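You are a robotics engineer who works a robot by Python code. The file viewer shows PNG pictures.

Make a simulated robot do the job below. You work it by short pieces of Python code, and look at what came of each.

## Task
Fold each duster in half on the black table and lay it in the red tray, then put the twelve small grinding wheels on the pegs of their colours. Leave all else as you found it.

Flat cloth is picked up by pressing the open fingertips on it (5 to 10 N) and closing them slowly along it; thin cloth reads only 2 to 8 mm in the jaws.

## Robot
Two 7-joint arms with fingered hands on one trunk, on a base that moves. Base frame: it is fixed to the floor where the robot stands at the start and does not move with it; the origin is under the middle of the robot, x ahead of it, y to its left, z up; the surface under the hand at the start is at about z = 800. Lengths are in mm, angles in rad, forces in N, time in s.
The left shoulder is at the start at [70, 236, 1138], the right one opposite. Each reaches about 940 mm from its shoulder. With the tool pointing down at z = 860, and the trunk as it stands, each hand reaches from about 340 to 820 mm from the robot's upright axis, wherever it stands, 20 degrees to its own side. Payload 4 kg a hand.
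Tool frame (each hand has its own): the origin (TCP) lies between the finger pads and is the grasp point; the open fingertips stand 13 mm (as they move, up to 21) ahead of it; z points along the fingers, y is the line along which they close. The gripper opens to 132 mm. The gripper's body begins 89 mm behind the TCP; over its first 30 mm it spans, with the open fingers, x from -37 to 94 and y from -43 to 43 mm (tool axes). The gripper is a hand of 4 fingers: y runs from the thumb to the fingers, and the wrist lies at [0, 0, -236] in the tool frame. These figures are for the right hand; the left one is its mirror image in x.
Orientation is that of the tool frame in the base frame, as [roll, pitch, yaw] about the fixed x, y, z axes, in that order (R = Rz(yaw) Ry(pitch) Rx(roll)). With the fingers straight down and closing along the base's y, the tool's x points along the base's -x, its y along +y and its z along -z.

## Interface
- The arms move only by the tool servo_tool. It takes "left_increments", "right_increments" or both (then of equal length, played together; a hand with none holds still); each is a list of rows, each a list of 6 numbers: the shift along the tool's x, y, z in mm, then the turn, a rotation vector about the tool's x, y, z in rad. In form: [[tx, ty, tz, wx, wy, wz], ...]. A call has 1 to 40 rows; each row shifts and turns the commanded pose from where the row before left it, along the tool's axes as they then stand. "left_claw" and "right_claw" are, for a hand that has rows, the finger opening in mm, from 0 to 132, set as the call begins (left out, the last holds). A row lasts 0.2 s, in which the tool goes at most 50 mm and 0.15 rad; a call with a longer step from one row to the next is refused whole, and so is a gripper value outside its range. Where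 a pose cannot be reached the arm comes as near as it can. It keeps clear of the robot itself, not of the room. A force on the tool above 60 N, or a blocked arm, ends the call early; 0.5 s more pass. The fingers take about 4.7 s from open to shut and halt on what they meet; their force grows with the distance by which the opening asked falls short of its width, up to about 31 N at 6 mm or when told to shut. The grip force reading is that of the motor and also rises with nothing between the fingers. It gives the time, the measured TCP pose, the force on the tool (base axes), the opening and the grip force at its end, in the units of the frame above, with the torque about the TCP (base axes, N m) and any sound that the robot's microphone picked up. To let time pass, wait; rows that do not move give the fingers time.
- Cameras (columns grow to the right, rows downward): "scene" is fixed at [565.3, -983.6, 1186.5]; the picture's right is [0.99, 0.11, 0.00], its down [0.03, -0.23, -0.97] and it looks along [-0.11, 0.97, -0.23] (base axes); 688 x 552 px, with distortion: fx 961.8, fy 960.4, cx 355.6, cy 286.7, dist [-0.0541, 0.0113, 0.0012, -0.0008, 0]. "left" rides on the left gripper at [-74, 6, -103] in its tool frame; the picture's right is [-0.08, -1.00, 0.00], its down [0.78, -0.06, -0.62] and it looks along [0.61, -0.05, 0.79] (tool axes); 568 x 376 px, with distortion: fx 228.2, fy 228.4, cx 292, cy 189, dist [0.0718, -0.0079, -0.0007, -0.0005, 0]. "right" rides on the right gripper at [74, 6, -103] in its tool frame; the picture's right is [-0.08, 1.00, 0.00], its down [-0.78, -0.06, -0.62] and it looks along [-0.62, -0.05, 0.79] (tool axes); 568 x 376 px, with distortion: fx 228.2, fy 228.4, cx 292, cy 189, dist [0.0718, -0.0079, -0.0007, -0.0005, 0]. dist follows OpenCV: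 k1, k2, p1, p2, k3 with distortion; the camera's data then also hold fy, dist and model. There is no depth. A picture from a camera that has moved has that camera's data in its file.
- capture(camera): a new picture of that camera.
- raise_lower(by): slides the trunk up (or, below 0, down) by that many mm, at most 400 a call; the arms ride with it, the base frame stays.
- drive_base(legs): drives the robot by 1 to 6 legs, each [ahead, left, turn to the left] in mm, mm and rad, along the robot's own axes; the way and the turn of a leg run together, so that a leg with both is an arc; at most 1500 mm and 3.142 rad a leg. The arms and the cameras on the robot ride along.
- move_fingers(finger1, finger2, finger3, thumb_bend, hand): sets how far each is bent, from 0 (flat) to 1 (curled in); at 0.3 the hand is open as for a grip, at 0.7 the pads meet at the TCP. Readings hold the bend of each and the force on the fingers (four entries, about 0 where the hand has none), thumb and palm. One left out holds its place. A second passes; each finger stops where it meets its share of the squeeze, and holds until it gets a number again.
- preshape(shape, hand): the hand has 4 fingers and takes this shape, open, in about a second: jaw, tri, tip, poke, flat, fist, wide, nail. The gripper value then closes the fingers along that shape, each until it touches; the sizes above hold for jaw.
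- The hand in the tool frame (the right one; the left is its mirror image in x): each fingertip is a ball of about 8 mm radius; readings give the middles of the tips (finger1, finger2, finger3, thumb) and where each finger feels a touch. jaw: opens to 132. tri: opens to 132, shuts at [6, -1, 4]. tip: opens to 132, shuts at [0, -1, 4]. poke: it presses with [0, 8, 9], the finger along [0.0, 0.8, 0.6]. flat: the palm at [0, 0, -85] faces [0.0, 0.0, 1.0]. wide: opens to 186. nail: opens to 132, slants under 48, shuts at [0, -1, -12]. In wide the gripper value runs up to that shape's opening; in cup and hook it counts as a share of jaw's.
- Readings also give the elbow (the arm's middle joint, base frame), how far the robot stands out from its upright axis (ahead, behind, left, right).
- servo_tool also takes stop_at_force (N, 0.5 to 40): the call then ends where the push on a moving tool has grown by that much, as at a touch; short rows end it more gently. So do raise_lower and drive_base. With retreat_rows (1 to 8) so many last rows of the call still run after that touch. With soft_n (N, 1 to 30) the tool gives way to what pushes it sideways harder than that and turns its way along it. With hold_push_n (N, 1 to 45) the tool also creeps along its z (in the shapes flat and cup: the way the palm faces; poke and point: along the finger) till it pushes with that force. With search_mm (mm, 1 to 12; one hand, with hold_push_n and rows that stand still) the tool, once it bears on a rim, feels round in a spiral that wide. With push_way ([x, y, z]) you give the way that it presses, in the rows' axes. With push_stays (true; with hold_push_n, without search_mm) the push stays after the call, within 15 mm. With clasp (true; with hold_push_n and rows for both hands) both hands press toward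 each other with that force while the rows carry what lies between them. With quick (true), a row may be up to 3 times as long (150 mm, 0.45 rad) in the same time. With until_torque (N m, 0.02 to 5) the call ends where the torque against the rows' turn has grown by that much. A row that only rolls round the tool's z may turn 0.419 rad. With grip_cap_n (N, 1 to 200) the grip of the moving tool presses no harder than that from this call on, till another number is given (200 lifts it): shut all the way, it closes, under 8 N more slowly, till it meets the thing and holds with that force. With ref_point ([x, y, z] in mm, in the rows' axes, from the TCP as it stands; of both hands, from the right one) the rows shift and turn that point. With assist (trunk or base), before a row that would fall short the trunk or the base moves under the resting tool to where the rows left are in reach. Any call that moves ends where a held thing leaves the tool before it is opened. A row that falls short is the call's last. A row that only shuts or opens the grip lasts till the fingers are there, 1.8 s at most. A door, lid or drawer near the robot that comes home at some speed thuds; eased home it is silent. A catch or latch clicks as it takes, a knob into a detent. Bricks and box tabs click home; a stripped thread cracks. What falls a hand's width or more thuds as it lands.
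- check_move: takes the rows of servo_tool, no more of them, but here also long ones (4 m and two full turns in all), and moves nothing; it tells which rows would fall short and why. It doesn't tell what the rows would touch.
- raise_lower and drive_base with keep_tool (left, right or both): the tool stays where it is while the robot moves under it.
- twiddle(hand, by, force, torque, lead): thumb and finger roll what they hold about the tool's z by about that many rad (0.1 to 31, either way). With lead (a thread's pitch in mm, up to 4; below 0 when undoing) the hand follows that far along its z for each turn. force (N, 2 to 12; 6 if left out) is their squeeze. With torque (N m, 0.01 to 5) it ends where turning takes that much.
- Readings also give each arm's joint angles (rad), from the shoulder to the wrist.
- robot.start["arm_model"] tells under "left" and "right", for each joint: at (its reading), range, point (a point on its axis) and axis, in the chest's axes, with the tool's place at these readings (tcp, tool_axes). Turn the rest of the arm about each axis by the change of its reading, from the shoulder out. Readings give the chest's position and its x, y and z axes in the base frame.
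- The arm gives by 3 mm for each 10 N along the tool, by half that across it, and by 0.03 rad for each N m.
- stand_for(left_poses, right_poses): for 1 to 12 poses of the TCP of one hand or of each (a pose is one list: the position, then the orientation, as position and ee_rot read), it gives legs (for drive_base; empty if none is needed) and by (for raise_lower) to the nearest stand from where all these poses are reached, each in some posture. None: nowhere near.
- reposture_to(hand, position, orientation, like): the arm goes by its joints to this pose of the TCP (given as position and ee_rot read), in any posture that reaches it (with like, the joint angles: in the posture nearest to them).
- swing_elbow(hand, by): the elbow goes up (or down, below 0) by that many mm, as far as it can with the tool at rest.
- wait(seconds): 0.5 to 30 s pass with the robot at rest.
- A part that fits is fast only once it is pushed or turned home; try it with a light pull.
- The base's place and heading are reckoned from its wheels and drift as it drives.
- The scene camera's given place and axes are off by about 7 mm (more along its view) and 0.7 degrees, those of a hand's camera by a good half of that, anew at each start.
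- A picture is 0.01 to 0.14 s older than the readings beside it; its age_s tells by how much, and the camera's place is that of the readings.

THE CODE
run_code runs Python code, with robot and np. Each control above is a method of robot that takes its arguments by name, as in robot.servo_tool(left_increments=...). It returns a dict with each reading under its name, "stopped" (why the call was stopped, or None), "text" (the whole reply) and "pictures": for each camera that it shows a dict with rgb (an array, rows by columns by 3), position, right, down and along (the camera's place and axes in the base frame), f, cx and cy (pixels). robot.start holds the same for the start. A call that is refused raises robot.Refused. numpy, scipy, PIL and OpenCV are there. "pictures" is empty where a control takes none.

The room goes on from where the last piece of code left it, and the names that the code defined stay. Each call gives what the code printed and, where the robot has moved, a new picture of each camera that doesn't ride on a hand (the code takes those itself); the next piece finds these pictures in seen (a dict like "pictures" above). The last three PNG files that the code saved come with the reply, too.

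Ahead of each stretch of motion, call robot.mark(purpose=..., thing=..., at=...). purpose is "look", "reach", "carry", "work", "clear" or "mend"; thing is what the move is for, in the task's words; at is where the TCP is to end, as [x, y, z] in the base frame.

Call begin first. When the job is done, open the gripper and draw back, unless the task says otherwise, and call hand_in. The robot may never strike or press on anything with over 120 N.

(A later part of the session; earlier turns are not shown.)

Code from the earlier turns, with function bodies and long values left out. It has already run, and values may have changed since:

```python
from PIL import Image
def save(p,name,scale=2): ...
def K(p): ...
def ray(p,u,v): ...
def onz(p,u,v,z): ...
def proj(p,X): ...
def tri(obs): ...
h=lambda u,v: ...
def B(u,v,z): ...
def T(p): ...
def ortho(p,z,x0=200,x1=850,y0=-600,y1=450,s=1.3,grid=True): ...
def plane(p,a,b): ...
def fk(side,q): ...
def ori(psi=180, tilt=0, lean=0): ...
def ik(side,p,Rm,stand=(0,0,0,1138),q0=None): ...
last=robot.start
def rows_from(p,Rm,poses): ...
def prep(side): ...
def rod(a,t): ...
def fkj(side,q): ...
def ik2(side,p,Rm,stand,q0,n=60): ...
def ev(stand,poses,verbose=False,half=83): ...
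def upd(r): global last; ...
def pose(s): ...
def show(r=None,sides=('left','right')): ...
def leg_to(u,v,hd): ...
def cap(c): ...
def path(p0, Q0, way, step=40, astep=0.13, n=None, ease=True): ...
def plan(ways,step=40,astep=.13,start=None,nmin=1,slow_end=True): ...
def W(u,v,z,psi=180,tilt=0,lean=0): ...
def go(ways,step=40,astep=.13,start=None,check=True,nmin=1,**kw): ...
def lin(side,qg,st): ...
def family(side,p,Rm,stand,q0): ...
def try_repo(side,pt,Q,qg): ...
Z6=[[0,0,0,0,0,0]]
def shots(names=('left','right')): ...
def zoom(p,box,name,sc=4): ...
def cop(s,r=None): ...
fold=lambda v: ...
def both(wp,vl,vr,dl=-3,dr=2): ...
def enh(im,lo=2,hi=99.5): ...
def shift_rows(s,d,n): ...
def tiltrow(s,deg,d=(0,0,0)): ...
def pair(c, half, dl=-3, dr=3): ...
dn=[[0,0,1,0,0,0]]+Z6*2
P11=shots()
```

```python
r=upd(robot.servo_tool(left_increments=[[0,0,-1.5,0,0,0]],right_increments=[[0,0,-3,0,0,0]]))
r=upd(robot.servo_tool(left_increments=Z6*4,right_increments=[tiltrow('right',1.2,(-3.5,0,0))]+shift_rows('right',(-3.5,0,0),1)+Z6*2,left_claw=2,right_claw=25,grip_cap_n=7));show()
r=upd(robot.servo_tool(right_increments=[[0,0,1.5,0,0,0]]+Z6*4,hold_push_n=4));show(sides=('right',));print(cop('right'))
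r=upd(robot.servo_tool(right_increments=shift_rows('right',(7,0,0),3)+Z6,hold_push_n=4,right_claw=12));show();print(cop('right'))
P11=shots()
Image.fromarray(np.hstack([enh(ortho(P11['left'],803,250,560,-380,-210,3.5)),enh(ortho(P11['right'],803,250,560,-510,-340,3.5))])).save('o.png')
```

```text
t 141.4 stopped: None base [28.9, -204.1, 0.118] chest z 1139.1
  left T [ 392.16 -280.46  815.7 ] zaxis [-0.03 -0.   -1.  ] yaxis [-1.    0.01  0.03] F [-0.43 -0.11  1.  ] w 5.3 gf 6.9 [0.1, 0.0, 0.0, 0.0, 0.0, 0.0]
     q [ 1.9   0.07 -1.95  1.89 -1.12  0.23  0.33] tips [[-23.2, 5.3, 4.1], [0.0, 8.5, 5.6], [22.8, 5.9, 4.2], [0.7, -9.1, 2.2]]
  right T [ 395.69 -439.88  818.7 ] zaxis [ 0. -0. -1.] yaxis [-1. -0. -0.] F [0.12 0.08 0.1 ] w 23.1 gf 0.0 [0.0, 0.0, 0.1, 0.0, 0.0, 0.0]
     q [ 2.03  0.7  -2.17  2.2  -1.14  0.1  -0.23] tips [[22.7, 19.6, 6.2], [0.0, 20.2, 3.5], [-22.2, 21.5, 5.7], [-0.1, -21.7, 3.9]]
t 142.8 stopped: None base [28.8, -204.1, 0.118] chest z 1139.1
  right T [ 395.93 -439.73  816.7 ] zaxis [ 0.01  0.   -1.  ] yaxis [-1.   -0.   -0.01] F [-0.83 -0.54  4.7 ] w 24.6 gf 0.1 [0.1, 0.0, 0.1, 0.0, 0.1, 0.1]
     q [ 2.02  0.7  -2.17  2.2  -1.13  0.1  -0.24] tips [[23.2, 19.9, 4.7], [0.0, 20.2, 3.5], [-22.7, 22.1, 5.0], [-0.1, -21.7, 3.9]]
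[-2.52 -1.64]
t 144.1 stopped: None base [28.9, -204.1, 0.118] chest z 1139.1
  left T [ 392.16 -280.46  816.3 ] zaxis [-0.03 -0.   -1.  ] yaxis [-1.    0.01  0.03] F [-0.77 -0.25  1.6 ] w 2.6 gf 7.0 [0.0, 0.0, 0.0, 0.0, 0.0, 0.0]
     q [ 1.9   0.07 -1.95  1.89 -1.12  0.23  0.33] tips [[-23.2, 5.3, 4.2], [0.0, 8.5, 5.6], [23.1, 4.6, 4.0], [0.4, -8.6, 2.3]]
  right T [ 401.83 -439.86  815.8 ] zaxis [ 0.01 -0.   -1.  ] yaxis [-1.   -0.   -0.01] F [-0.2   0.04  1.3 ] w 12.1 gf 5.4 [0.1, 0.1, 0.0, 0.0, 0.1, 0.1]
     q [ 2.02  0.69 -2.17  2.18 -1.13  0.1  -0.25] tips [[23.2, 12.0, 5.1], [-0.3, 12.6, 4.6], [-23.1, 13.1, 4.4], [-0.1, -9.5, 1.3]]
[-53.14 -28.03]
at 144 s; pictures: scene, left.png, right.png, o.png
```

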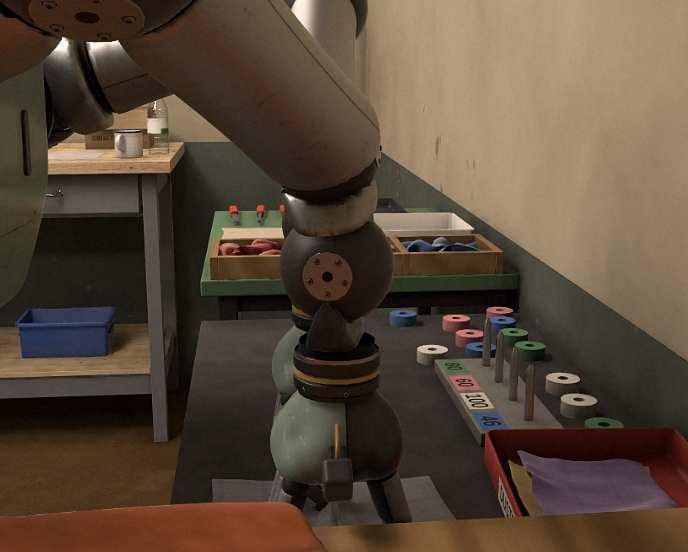

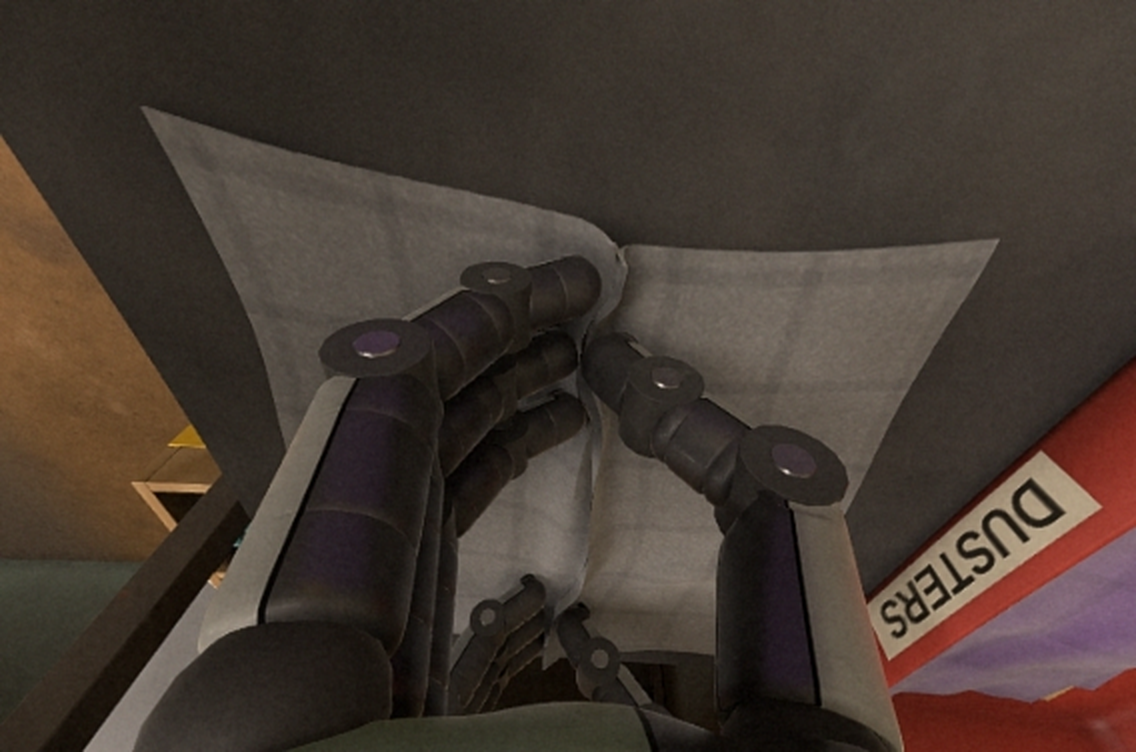

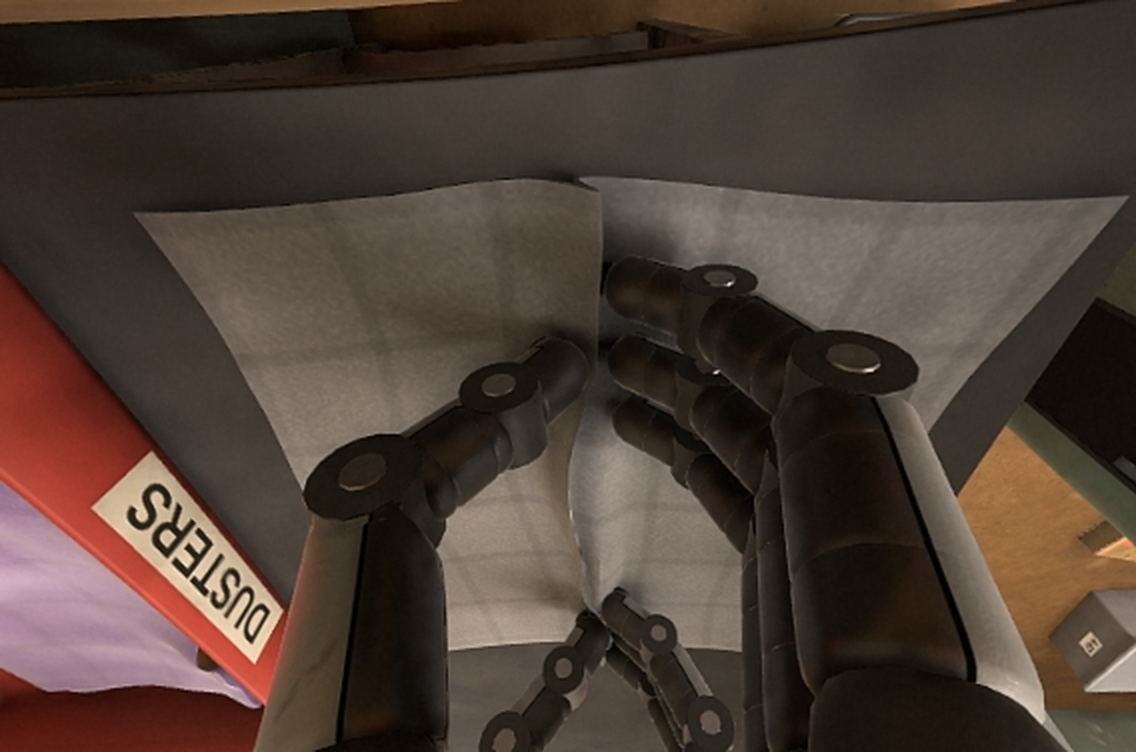

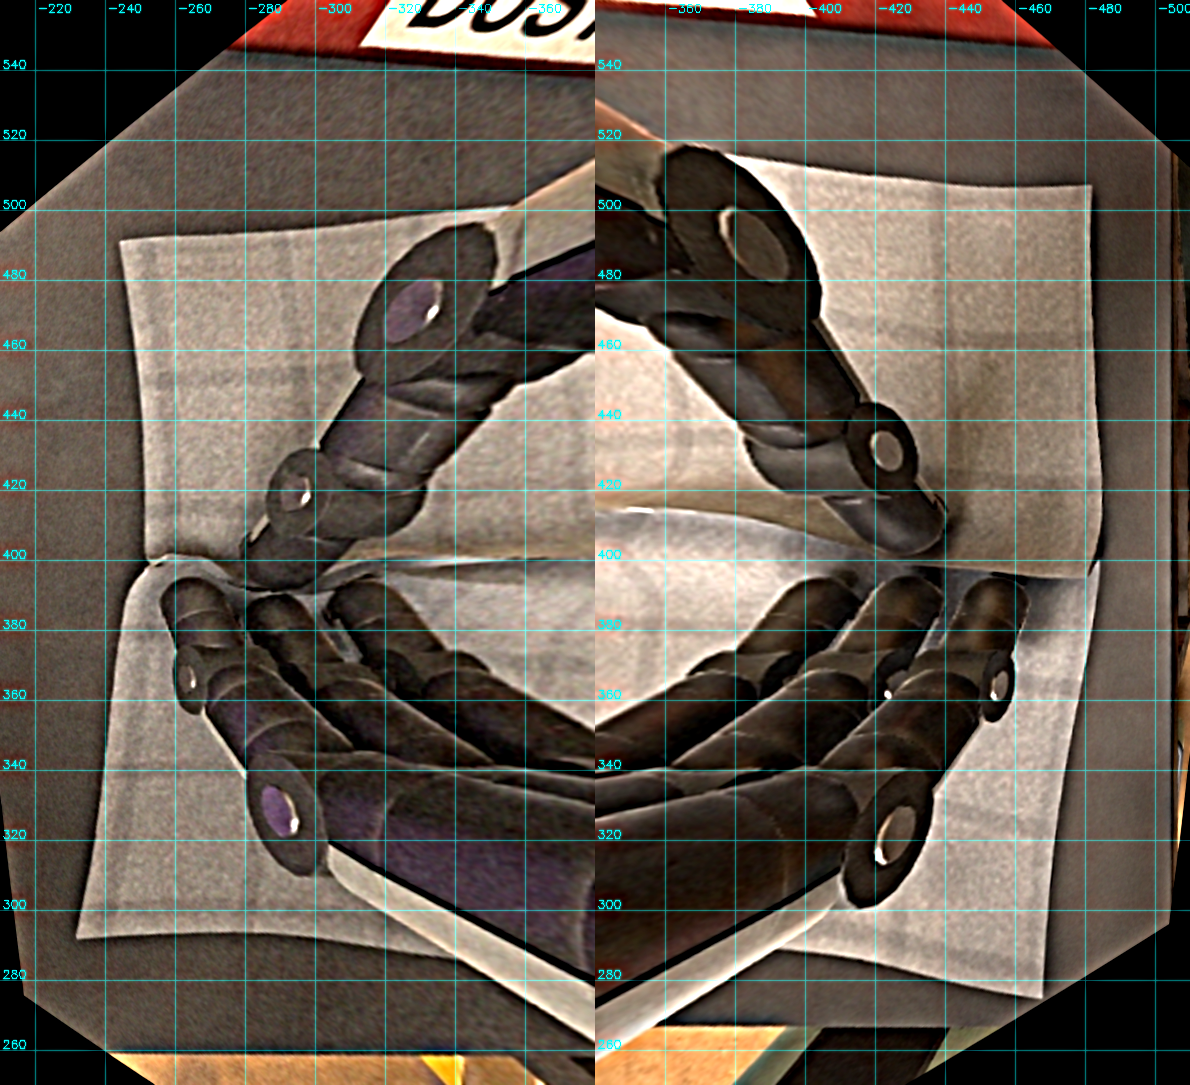

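```python
r=upd(robot.servo_tool(right_increments=[tiltrow('right',-1,(0,0,.6))]+Z6*4,right_claw=2,grip_cap_n=7));show()
up=[[0,0,-4,0,0,0]]*6
r=upd(robot.servo_tool(left_increments=up,right_increments=up));show()
P11=shots()
```

```text
t 145.3 stopped: None base [28.9, -204.1, 0.118] chest z 1139.1
  left T [ 392.24 -280.58  816.3 ] zaxis [-0.03 -0.   -1.  ] yaxis [-1.    0.01  0.03] F [-0.53 -0.09  1.6 ] w 2.6 gf 7.4 [0.1, 0.0, 0.0, 0.1, 0.1, 0.0]
     q [ 1.9   0.07 -1.95  1.89 -1.12  0.23  0.33] tips [[-23.2, 5.3, 4.2], [0.0, 8.5, 5.6], [23.1, 4.6, 4.0], [0.4, -8.6, 2.3]]
  right T [ 402.77 -439.75  816.1 ] zaxis [-0.01  0.   -1.  ] yaxis [-1.    0.    0.01] F [0.02 0.1  0.5 ] w 6.2 gf 6.6 [0.0, 0.0, 0.0, 0.1, 0.1, 0.0]
     q [ 2.01  0.69 -2.17  2.16 -1.14  0.13 -0.26] tips [[23.8, 7.7, 4.0], [0.5, 9.9, 4.3], [-22.6, 7.8, 3.9], [-0.3, -7.2, 0.8]]
t 147.0 stopped: None base [28.8, -204.1, 0.118] chest z 1139.1
  left T [ 393.1  -280.36  839.  ] zaxis [-0.03 -0.   -1.  ] yaxis [-1.    0.01  0.03] F [-0.26 -0.25  0.1 ] w 2.6 gf 6.8 [0.0, 0.0, 0.1, 0.0, 0.0, 0.1]
     q [ 1.94  0.08 -1.91  1.9  -1.15  0.27  0.33] tips [[-22.6, 4.1, 4.2], [0.0, 8.5, 5.6], [23.1, 4.6, 4.0], [0.4, -8.6, 2.3]]
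  right T [ 402.99 -439.69  839.6 ] zaxis [-0.01  0.   -1.  ] yaxis [-1.    0.    0.01] F [ 0.33 -0.38  0.4 ] w 4.8 gf 6.6 [0.0, 0.1, 0.1, 0.1, 0.0, 0.0]
     q [ 2.06  0.7  -2.14  2.18 -1.17  0.18 -0.25] tips [[23.1, 6.6, 4.1], [0.5, 9.9, 4.3], [-23.0, 6.8, 4.2], [-0.3, -7.0, 0.6]]
at 147 s; pictures: scene, left.png, right.png
```

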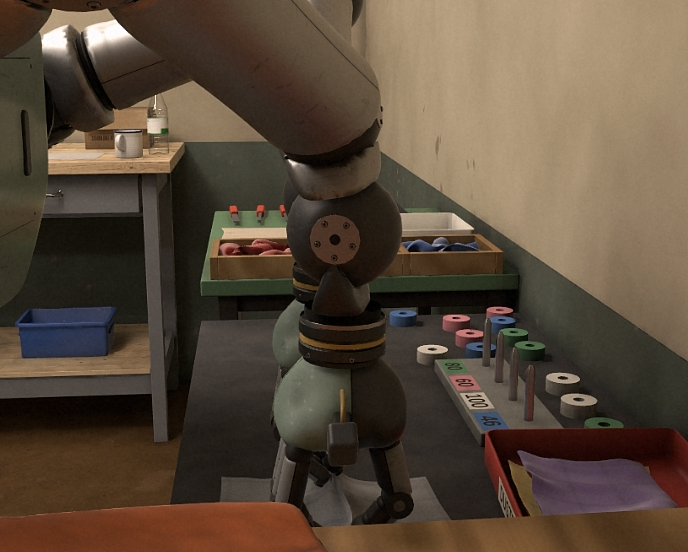

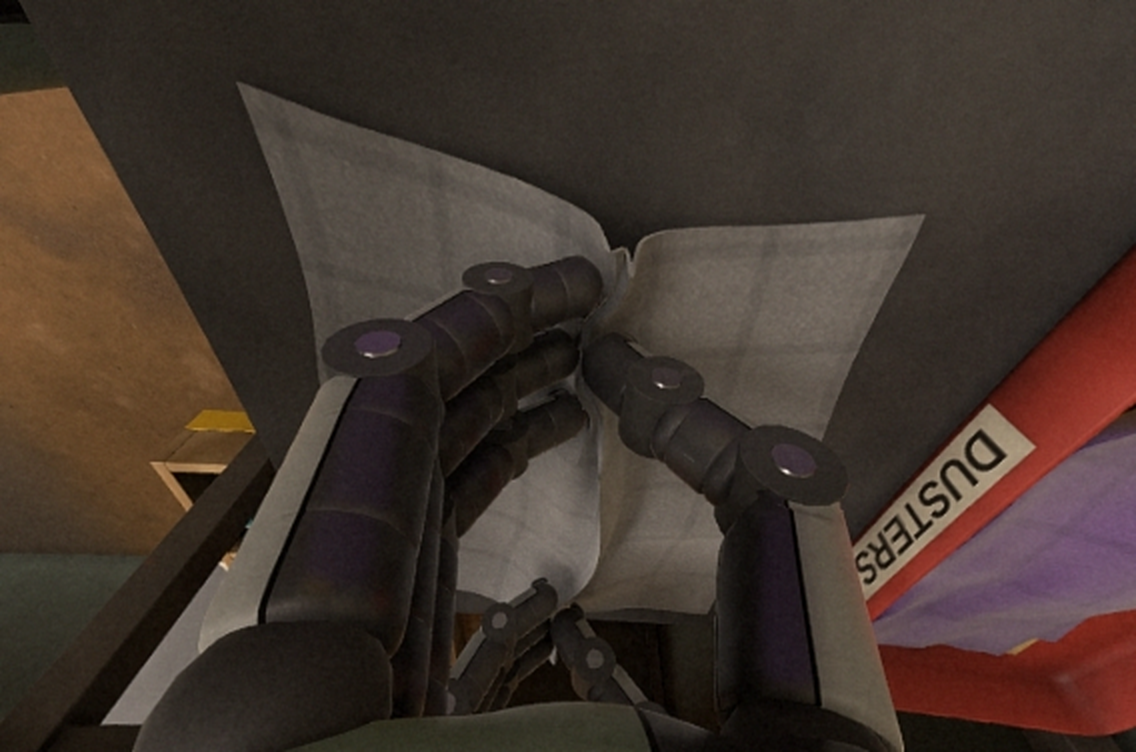

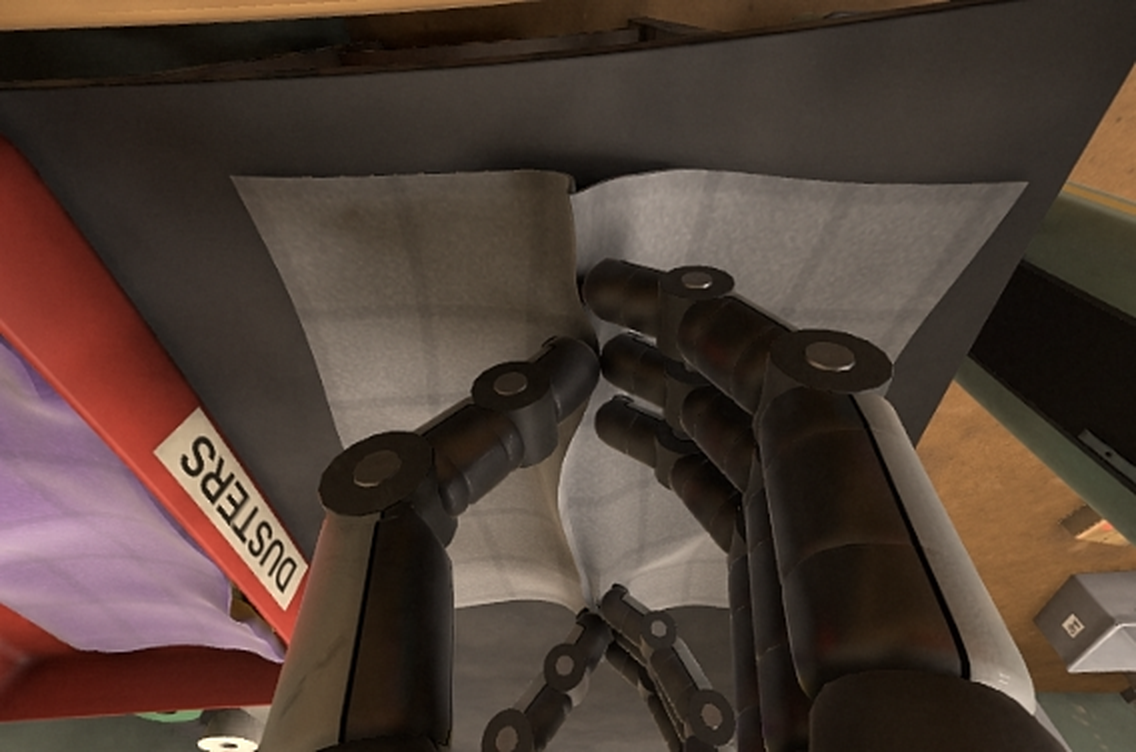

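```python
robot.mark(purpose='work',thing='grey duster',at=[float(x) for x in B(382,-342,824)])
go(pair([(430,-355,895,180,7),(512,-345,948,180,22)],80.6,-4.5,4.5),step=14);show()
P12=shots()
```

```text
t 149.9 stopped: None base [28.9, -204.1, 0.118] chest z 1139.6
  left T [ 507.57 -263.69  948.8 ] zaxis [ 0.37  0.   -0.93] yaxis [-0.93 -0.   -0.37] F [ 0.89 -0.6   0.4 ] w 2.6 gf 7.4 [0.0, 0.1, 0.1, 0.0, 0.1, 0.0]
     q [ 2.22  0.1  -1.96  1.9  -1.18  0.14  0.28] tips [[-22.6, 4.1, 4.2], [0.0, 8.5, 5.6], [23.1, 4.6, 4.0], [0.4, -8.6, 2.3]]
  right T [ 516.91 -425.57  948.8 ] zaxis [ 0.38 -0.   -0.93] yaxis [-0.93  0.   -0.38] F [ 0.23 -0.36  0.2 ] w 4.8 gf 7.3 [0.0, 0.0, 0.0, 0.0, 0.0, 0.1]
     q [ 2.22  0.68 -2.04  2.11 -1.18  0.02 -0.27] tips [[23.1, 6.6, 4.1], [0.5, 9.9, 4.3], [-23.0, 6.8, 4.2], [-0.3, -7.0, 0.6]]
at 151 s; pictures: scene, left.png, right.png
```

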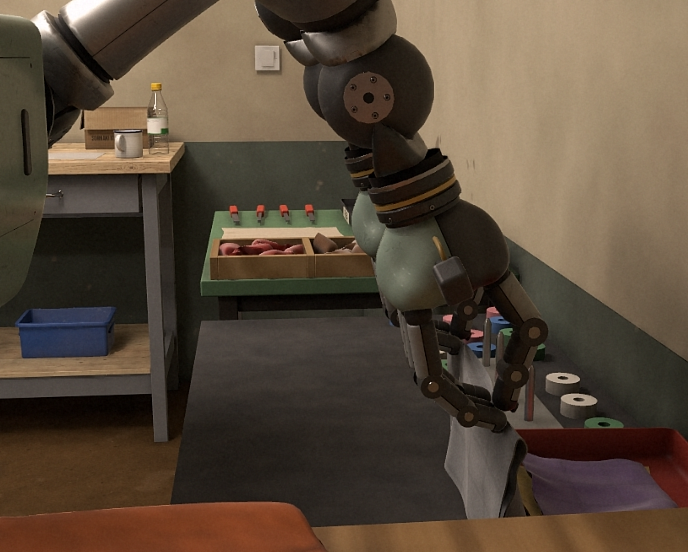

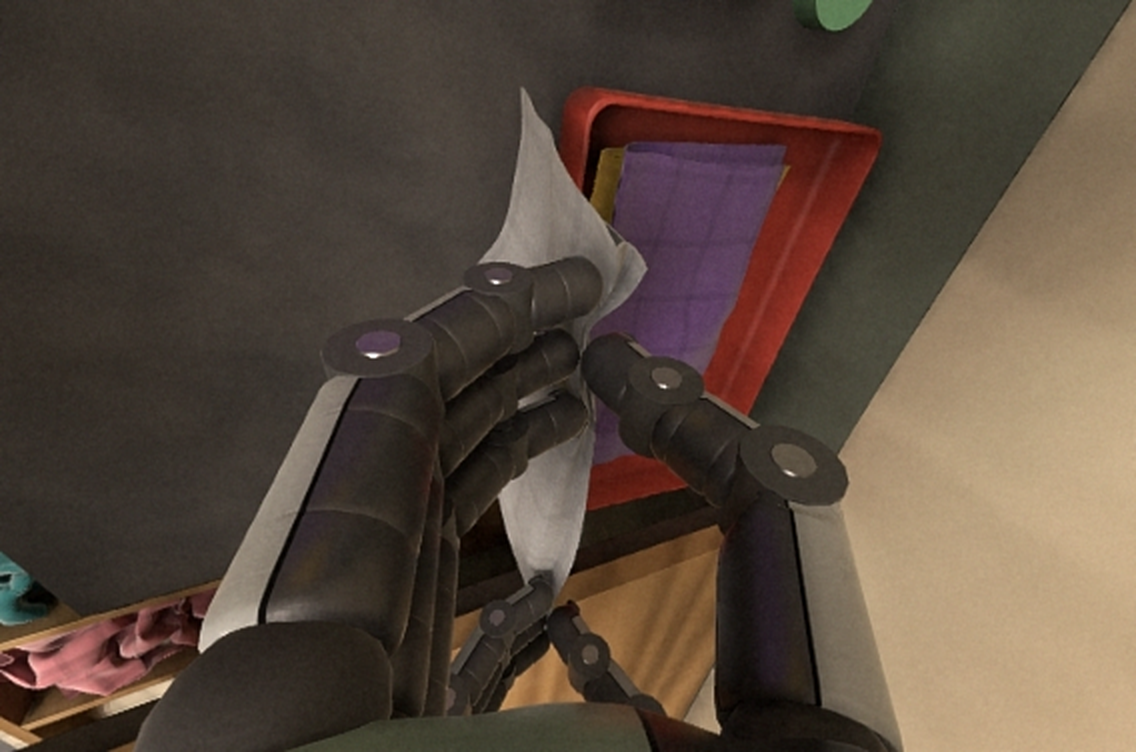

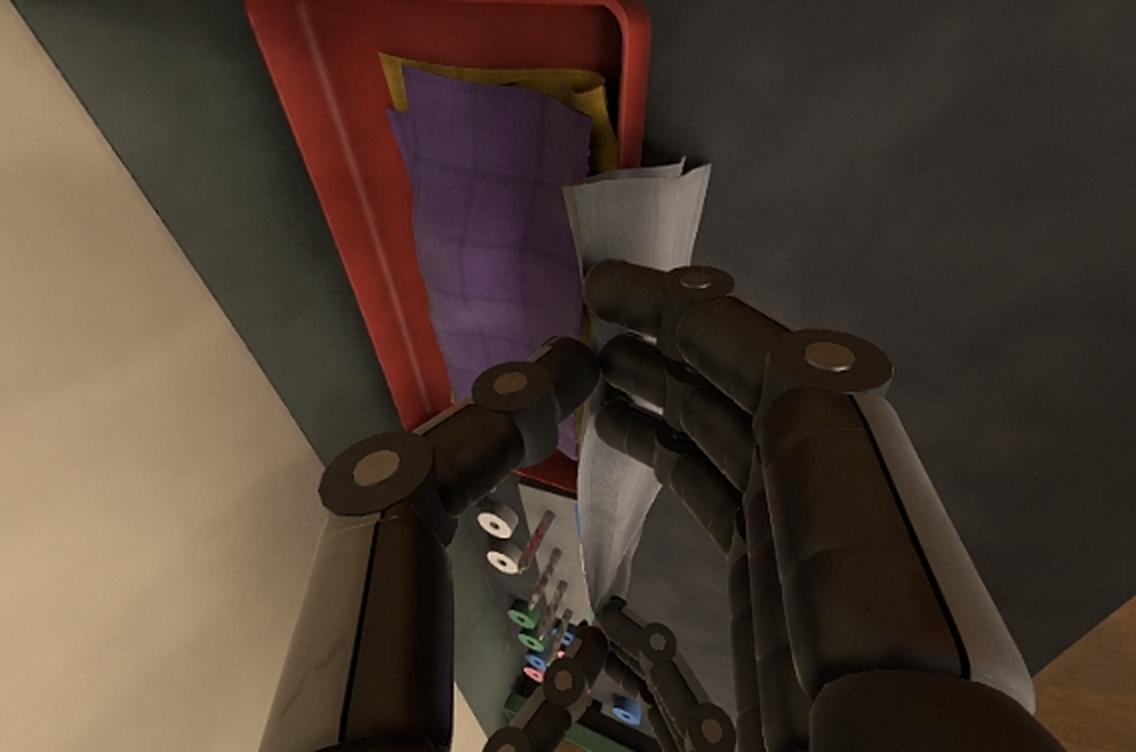

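```python
go(pair([(503,-345,924,180,21),(474,-345,913,180,17),(440,-345,897,180,12),(408,-345,872,180,7),(388,-345,846,180,3),(381,-345,824,180,1)],81.2,-4.5,4.5),step=16);show()
P12=shots()
Image.fromarray(np.hstack([enh(ortho(P12['left'],805,330,540,-370,-190,3.5)),enh(ortho(P12['right'],805,330,540,-500,-330,3.5))])).save('o.png')
```

```text
t 154.3 stopped: None base [28.8, -204.1, 0.118] chest z 1138.8
  left T [ 376.37 -264.33  822.9 ] zaxis [ 0.02  0.   -1.  ] yaxis [-1.   -0.   -0.02] F [-0.14 -0.17  0.4 ] w 1.8 gf 7.4 [0.0, 0.0, 0.1, 0.0, 0.0, 0.0]
     q [ 1.98  0.07 -1.98  2.02 -1.07  0.18  0.44] tips [[-22.3, 2.5, 2.4], [-0.2, 8.7, 6.3], [23.1, 4.6, 4.0], [0.4, -8.6, 2.3]]
  right T [ 384.36 -426.33  823.9 ] zaxis [ 0.02  0.   -1.  ] yaxis [-1.   -0.01 -0.02] F [ 0.27 -0.16  0.3 ] w 4.8 gf 7.2 [0.0, 0.0, 0.0, 0.0, 0.0, 0.0]
     q [ 2.03  0.68 -2.14  2.26 -1.15  0.09 -0.17] tips [[23.1, 6.6, 4.1], [0.5, 9.9, 4.3], [-23.0, 6.8, 4.2], [-0.3, -7.0, 0.6]]
at 154 s; pictures: scene, left.png, right.png, o.png
```

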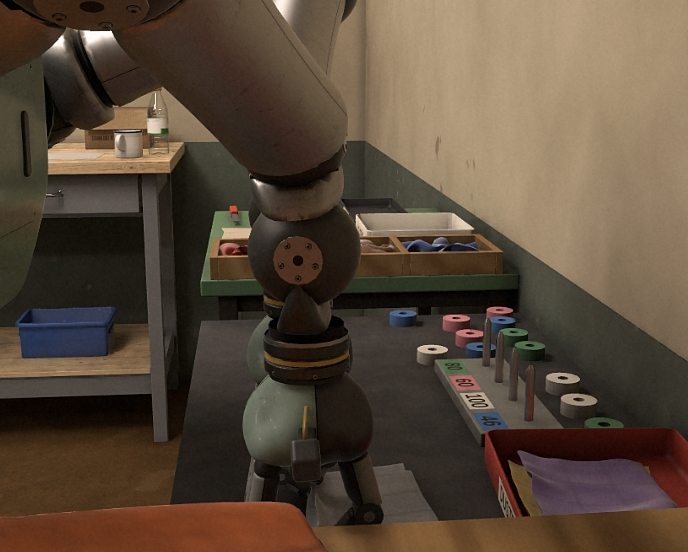

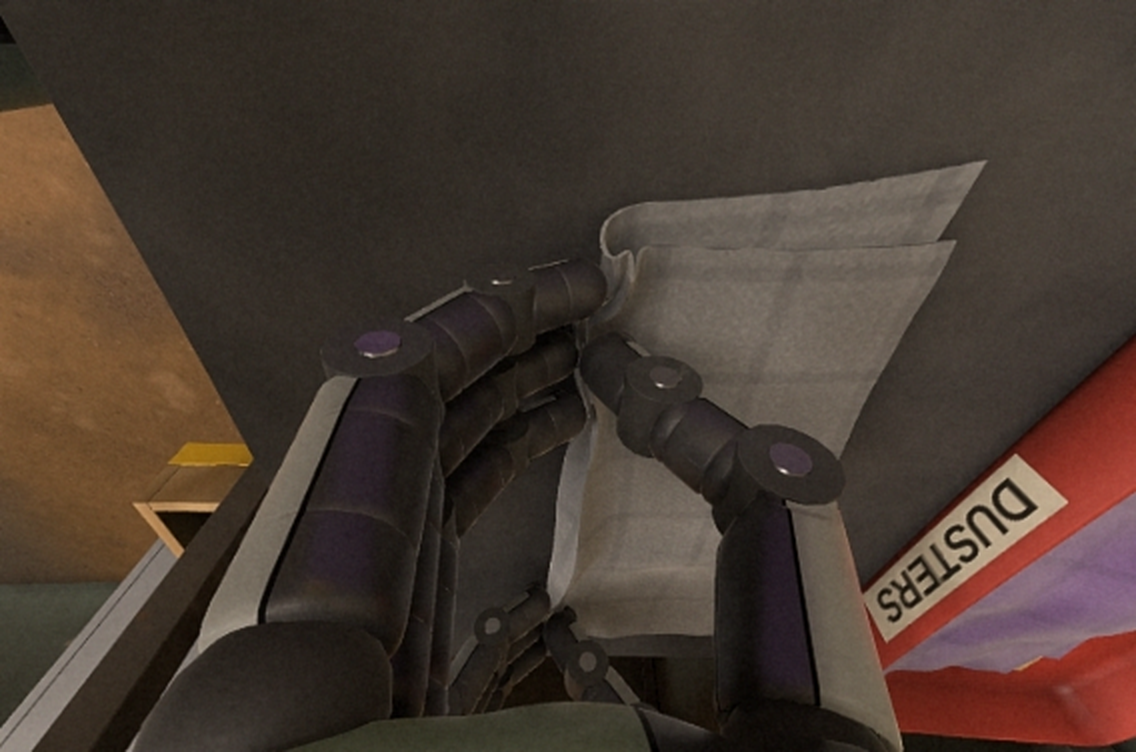

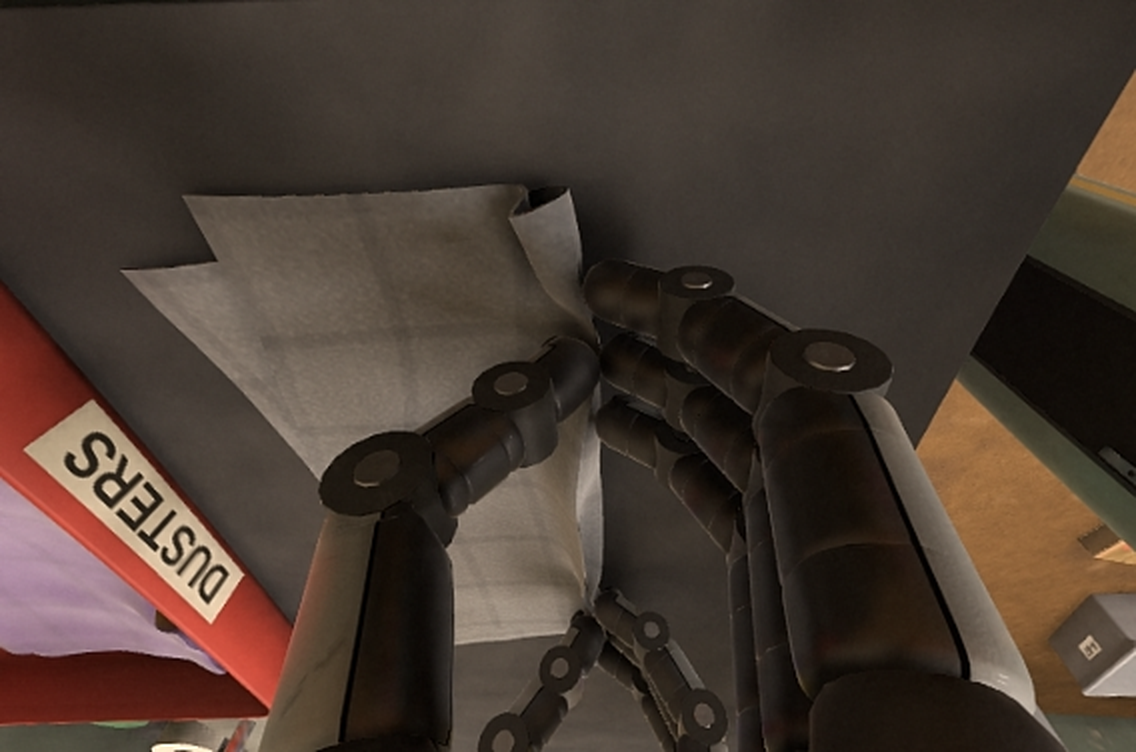

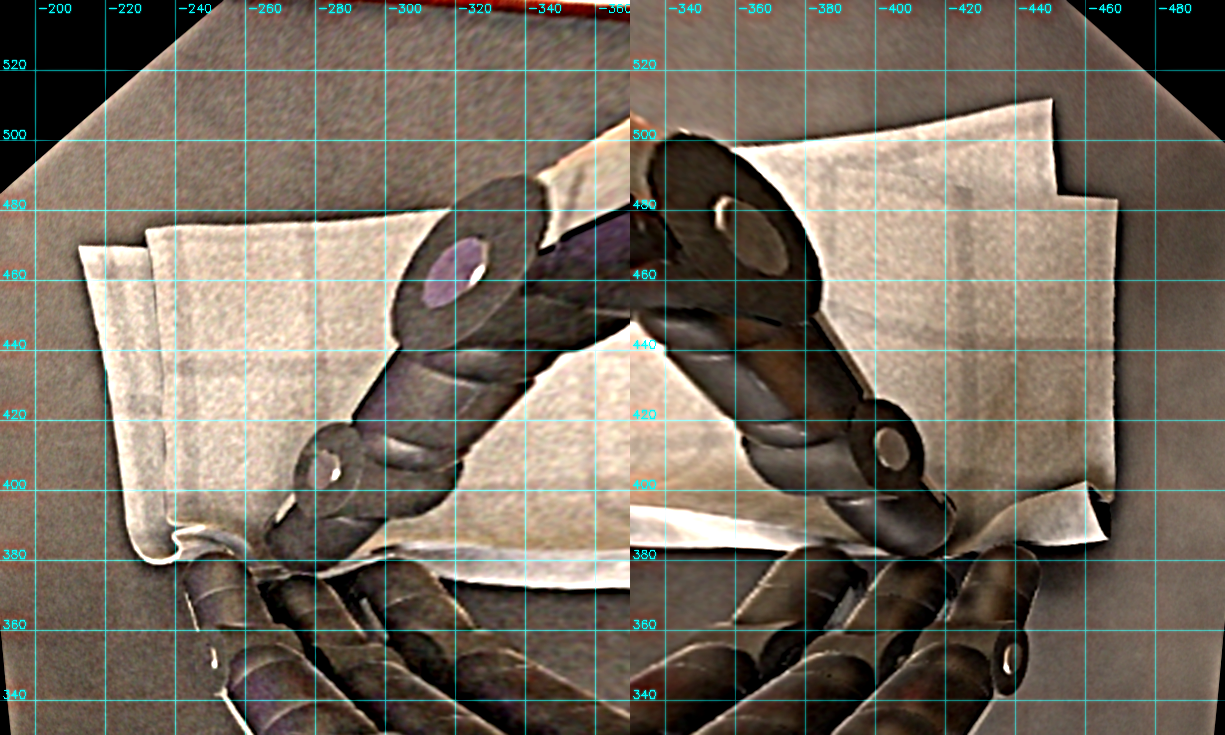

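```python
robot.mark(purpose='carry',thing='grey duster',at=[float(x) for x in B(590,-360,856)])
go(pair([(405,-346,875,180,3),(465,-350,955,179,8),(550,-358,992,178,14),(650,-365,988,177,22),(716,-368,962,176,30)],81.2,-3.5,3.5),step=24);show()
P13=shots()
```

```text
t 158.4 stopped: None base [28.9, -204.1, 0.118] chest z 1139.7
  left T [ 718.51 -287.57  962.8 ] zaxis [ 0.5   0.   -0.87] yaxis [-0.86  0.07 -0.5 ] F [ 0.82 -0.48  0.7 ] w 2.0 gf 6.7 [0.0, 0.1, 0.0, 0.0, 0.0, 0.1]
     q [ 2.07 -0.1  -2.18  1.12 -1.04  0.21 -0.28] tips [[-22.3, 2.5, 2.4], [-0.2, 8.7, 6.3], [23.1, 4.6, 4.0], [0.4, -8.6, 2.3]]
  right T [ 714.94 -449.16  959.8 ] zaxis [ 0.5  -0.   -0.87] yaxis [-0.86  0.07 -0.5 ] F [ 0.58 -0.63  1.  ] w 4.8 gf 6.5 [0.1, 0.0, 0.0, 0.0, 0.1, 0.0]
     q [ 2.08  0.45 -2.14  1.42 -0.96  0.08 -0.57] tips [[23.1, 6.6, 4.1], [0.5, 9.9, 4.3], [-23.0, 6.8, 4.2], [-0.3, -7.0, 0.6]]
at 159 s; pictures: scene, left.png, right.png
```

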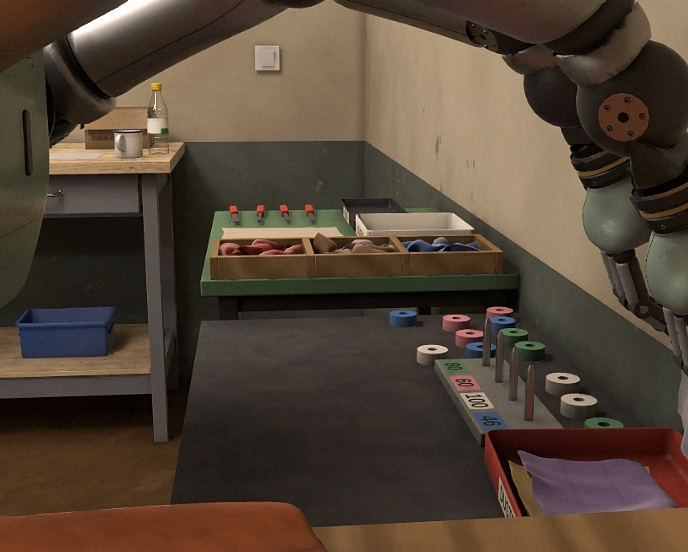

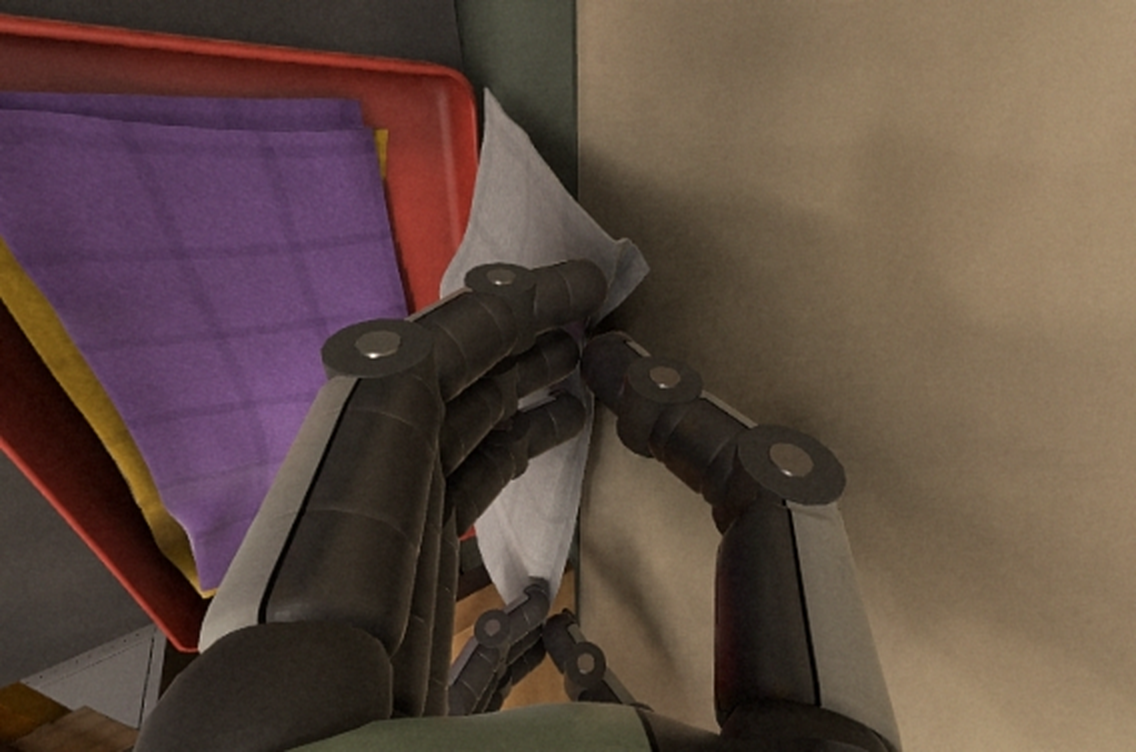

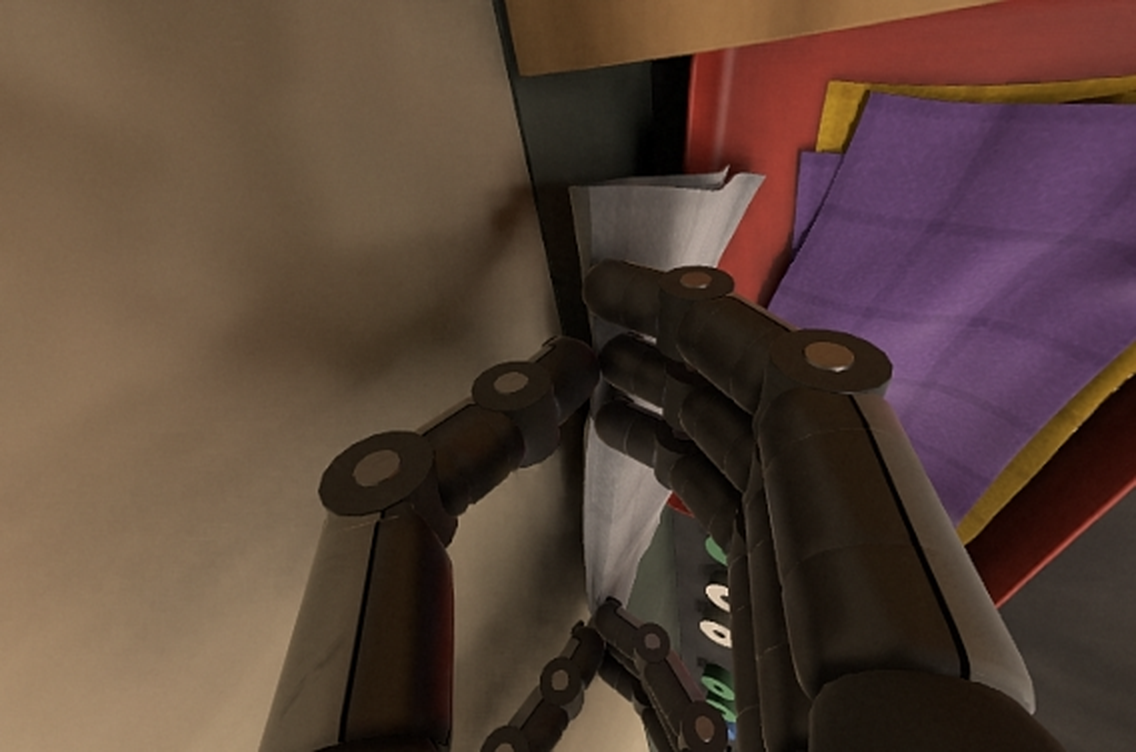

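```python
go(pair([(706,-370,936,176,29),(686,-370,923,176,27),(657,-368,907,176,25),(630,-366,888,176,22),(608,-364,868,176,20),(592,-362,854,176,20)],81.2,-3.5,3.5),step=13);show()
P13=shots()
Image.fromarray(np.hstack([enh(ortho(P13['left'],816,530,760,-400,-200,3.3)),enh(ortho(P13['right'],816,530,760,-510,-310,3.3))])).save('o.png')
```

```text
t 163.4 stopped: None base [28.9, -204.1, 0.118] chest z 1139.1
  left T [ 593.17 -280.86  853.4 ] zaxis [ 0.34 -0.01 -0.94] yaxis [-0.94  0.07 -0.34] F [ 0.72 -0.46  0.3 ] w 2.0 gf 6.5 [0.1, 0.1, 0.0, 0.0, 0.0, 0.0]
     q [ 1.98  0.01 -2.11  1.54 -1.06  0.07 -0.02] tips [[-22.3, 2.5, 2.4], [-0.2, 8.7, 6.3], [23.1, 4.6, 4.0], [0.4, -8.6, 2.3]]
  right T [ 588.86 -443.01  855.1 ] zaxis [ 0.34  0.01 -0.94] yaxis [-0.94  0.07 -0.33] F [ 0.82 -0.48  0.9 ] w 4.8 gf 6.6 [0.0, 0.0, 0.0, 0.1, 0.1, 0.0]
     q [ 2.01  0.58 -2.16  1.8  -0.99 -0.02 -0.41] tips [[23.1, 6.6, 4.1], [0.5, 9.9, 4.3], [-23.0, 6.8, 4.2], [-0.3, -7.0, 0.6]]
at 164 s; pictures: scene, left.png, right.png, o.png
```

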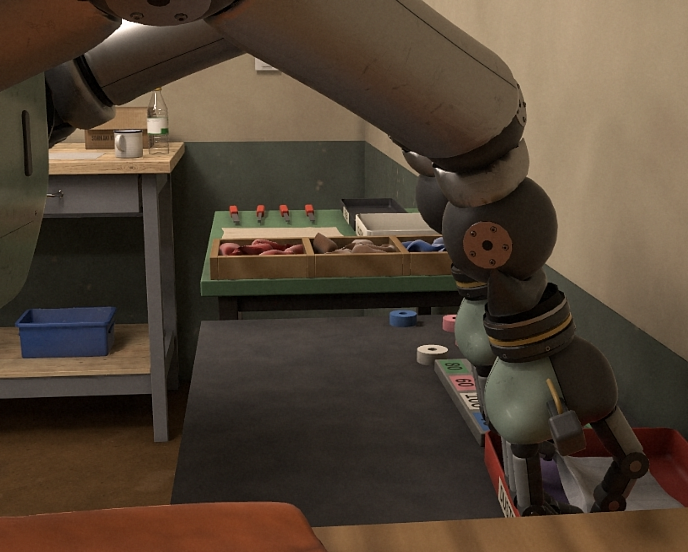

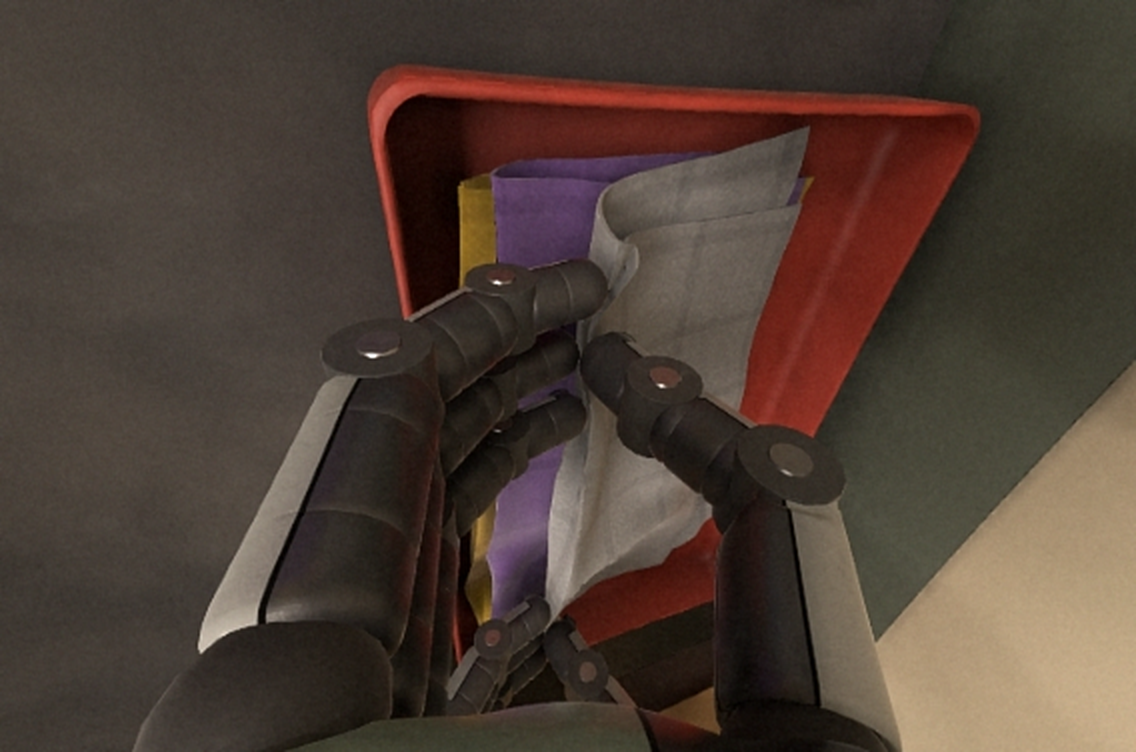

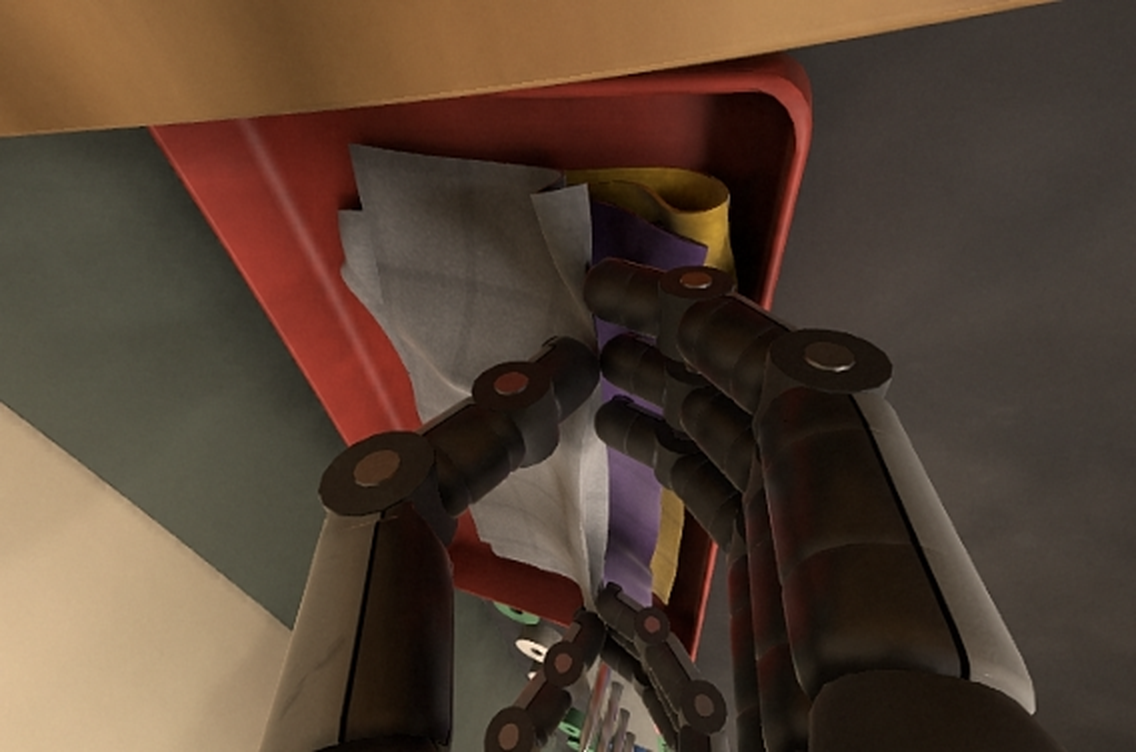

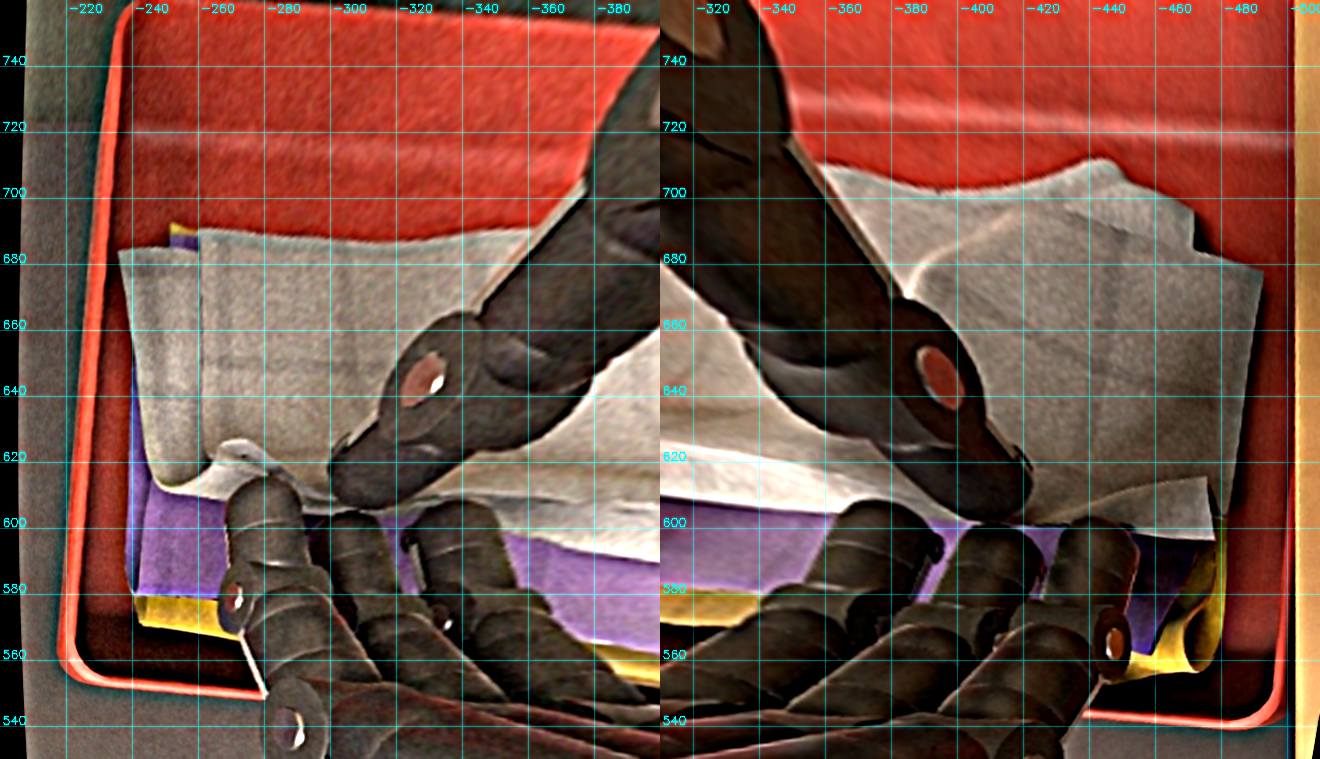

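```python
robot.mark(purpose='clear',thing='grey duster',at=[float(x) for x in B(580,-350,920)])
go(pair([(588,-361,855,176,20)],81.2,-3.5,3.5),nmin=5,left_claw=20,right_claw=20)
go(pair([(587,-360,878,176,18),(575,-345,925,177,12)],81.2,-3.5,3.5),step=16);show()
P13=shots()
Image.fromarray(np.hstack([enh(ortho(P13['left'],816,530,760,-400,-200,3.3)),enh(ortho(P13['right'],816,530,760,-510,-310,3.3))])).save('o.png')
```

```text
t 166.1 stopped: None base [28.8, -204.1, 0.118] chest z 1139.1
  left T [ 575.25 -263.66  926.  ] zaxis [ 0.21 -0.   -0.98] yaxis [-0.98  0.05 -0.21] F [ 0.57 -0.22  0.3 ] w 18.7 gf 0.1 [0.1, 0.0, 0.0, 0.1, 0.1, 0.0]
     q [ 2.09  0.08 -2.02  1.52 -1.17  0.33 -0.1 ] tips [[-23.1, 18.7, 5.0], [0.3, 17.7, 5.2], [22.7, 17.9, 5.3], [0.1, -18.7, 4.3]]
  right T [ 573.38 -425.41  924.4 ] zaxis [ 0.21  0.   -0.98] yaxis [-0.98  0.05 -0.21] F [0.34 0.13 0.3 ] w 20.9 gf 0.1 [0.0, 0.1, 0.1, 0.0, 0.0, 0.0]
     q [ 2.12  0.52 -2.09  1.73 -1.17  0.24 -0.42] tips [[23.2, 18.0, 5.5], [0.2, 18.1, 5.4], [-23.2, 17.9, 4.6], [-0.3, -19.8, 3.4]]
at 166 s; pictures: scene, left.png, right.png, o.png
```

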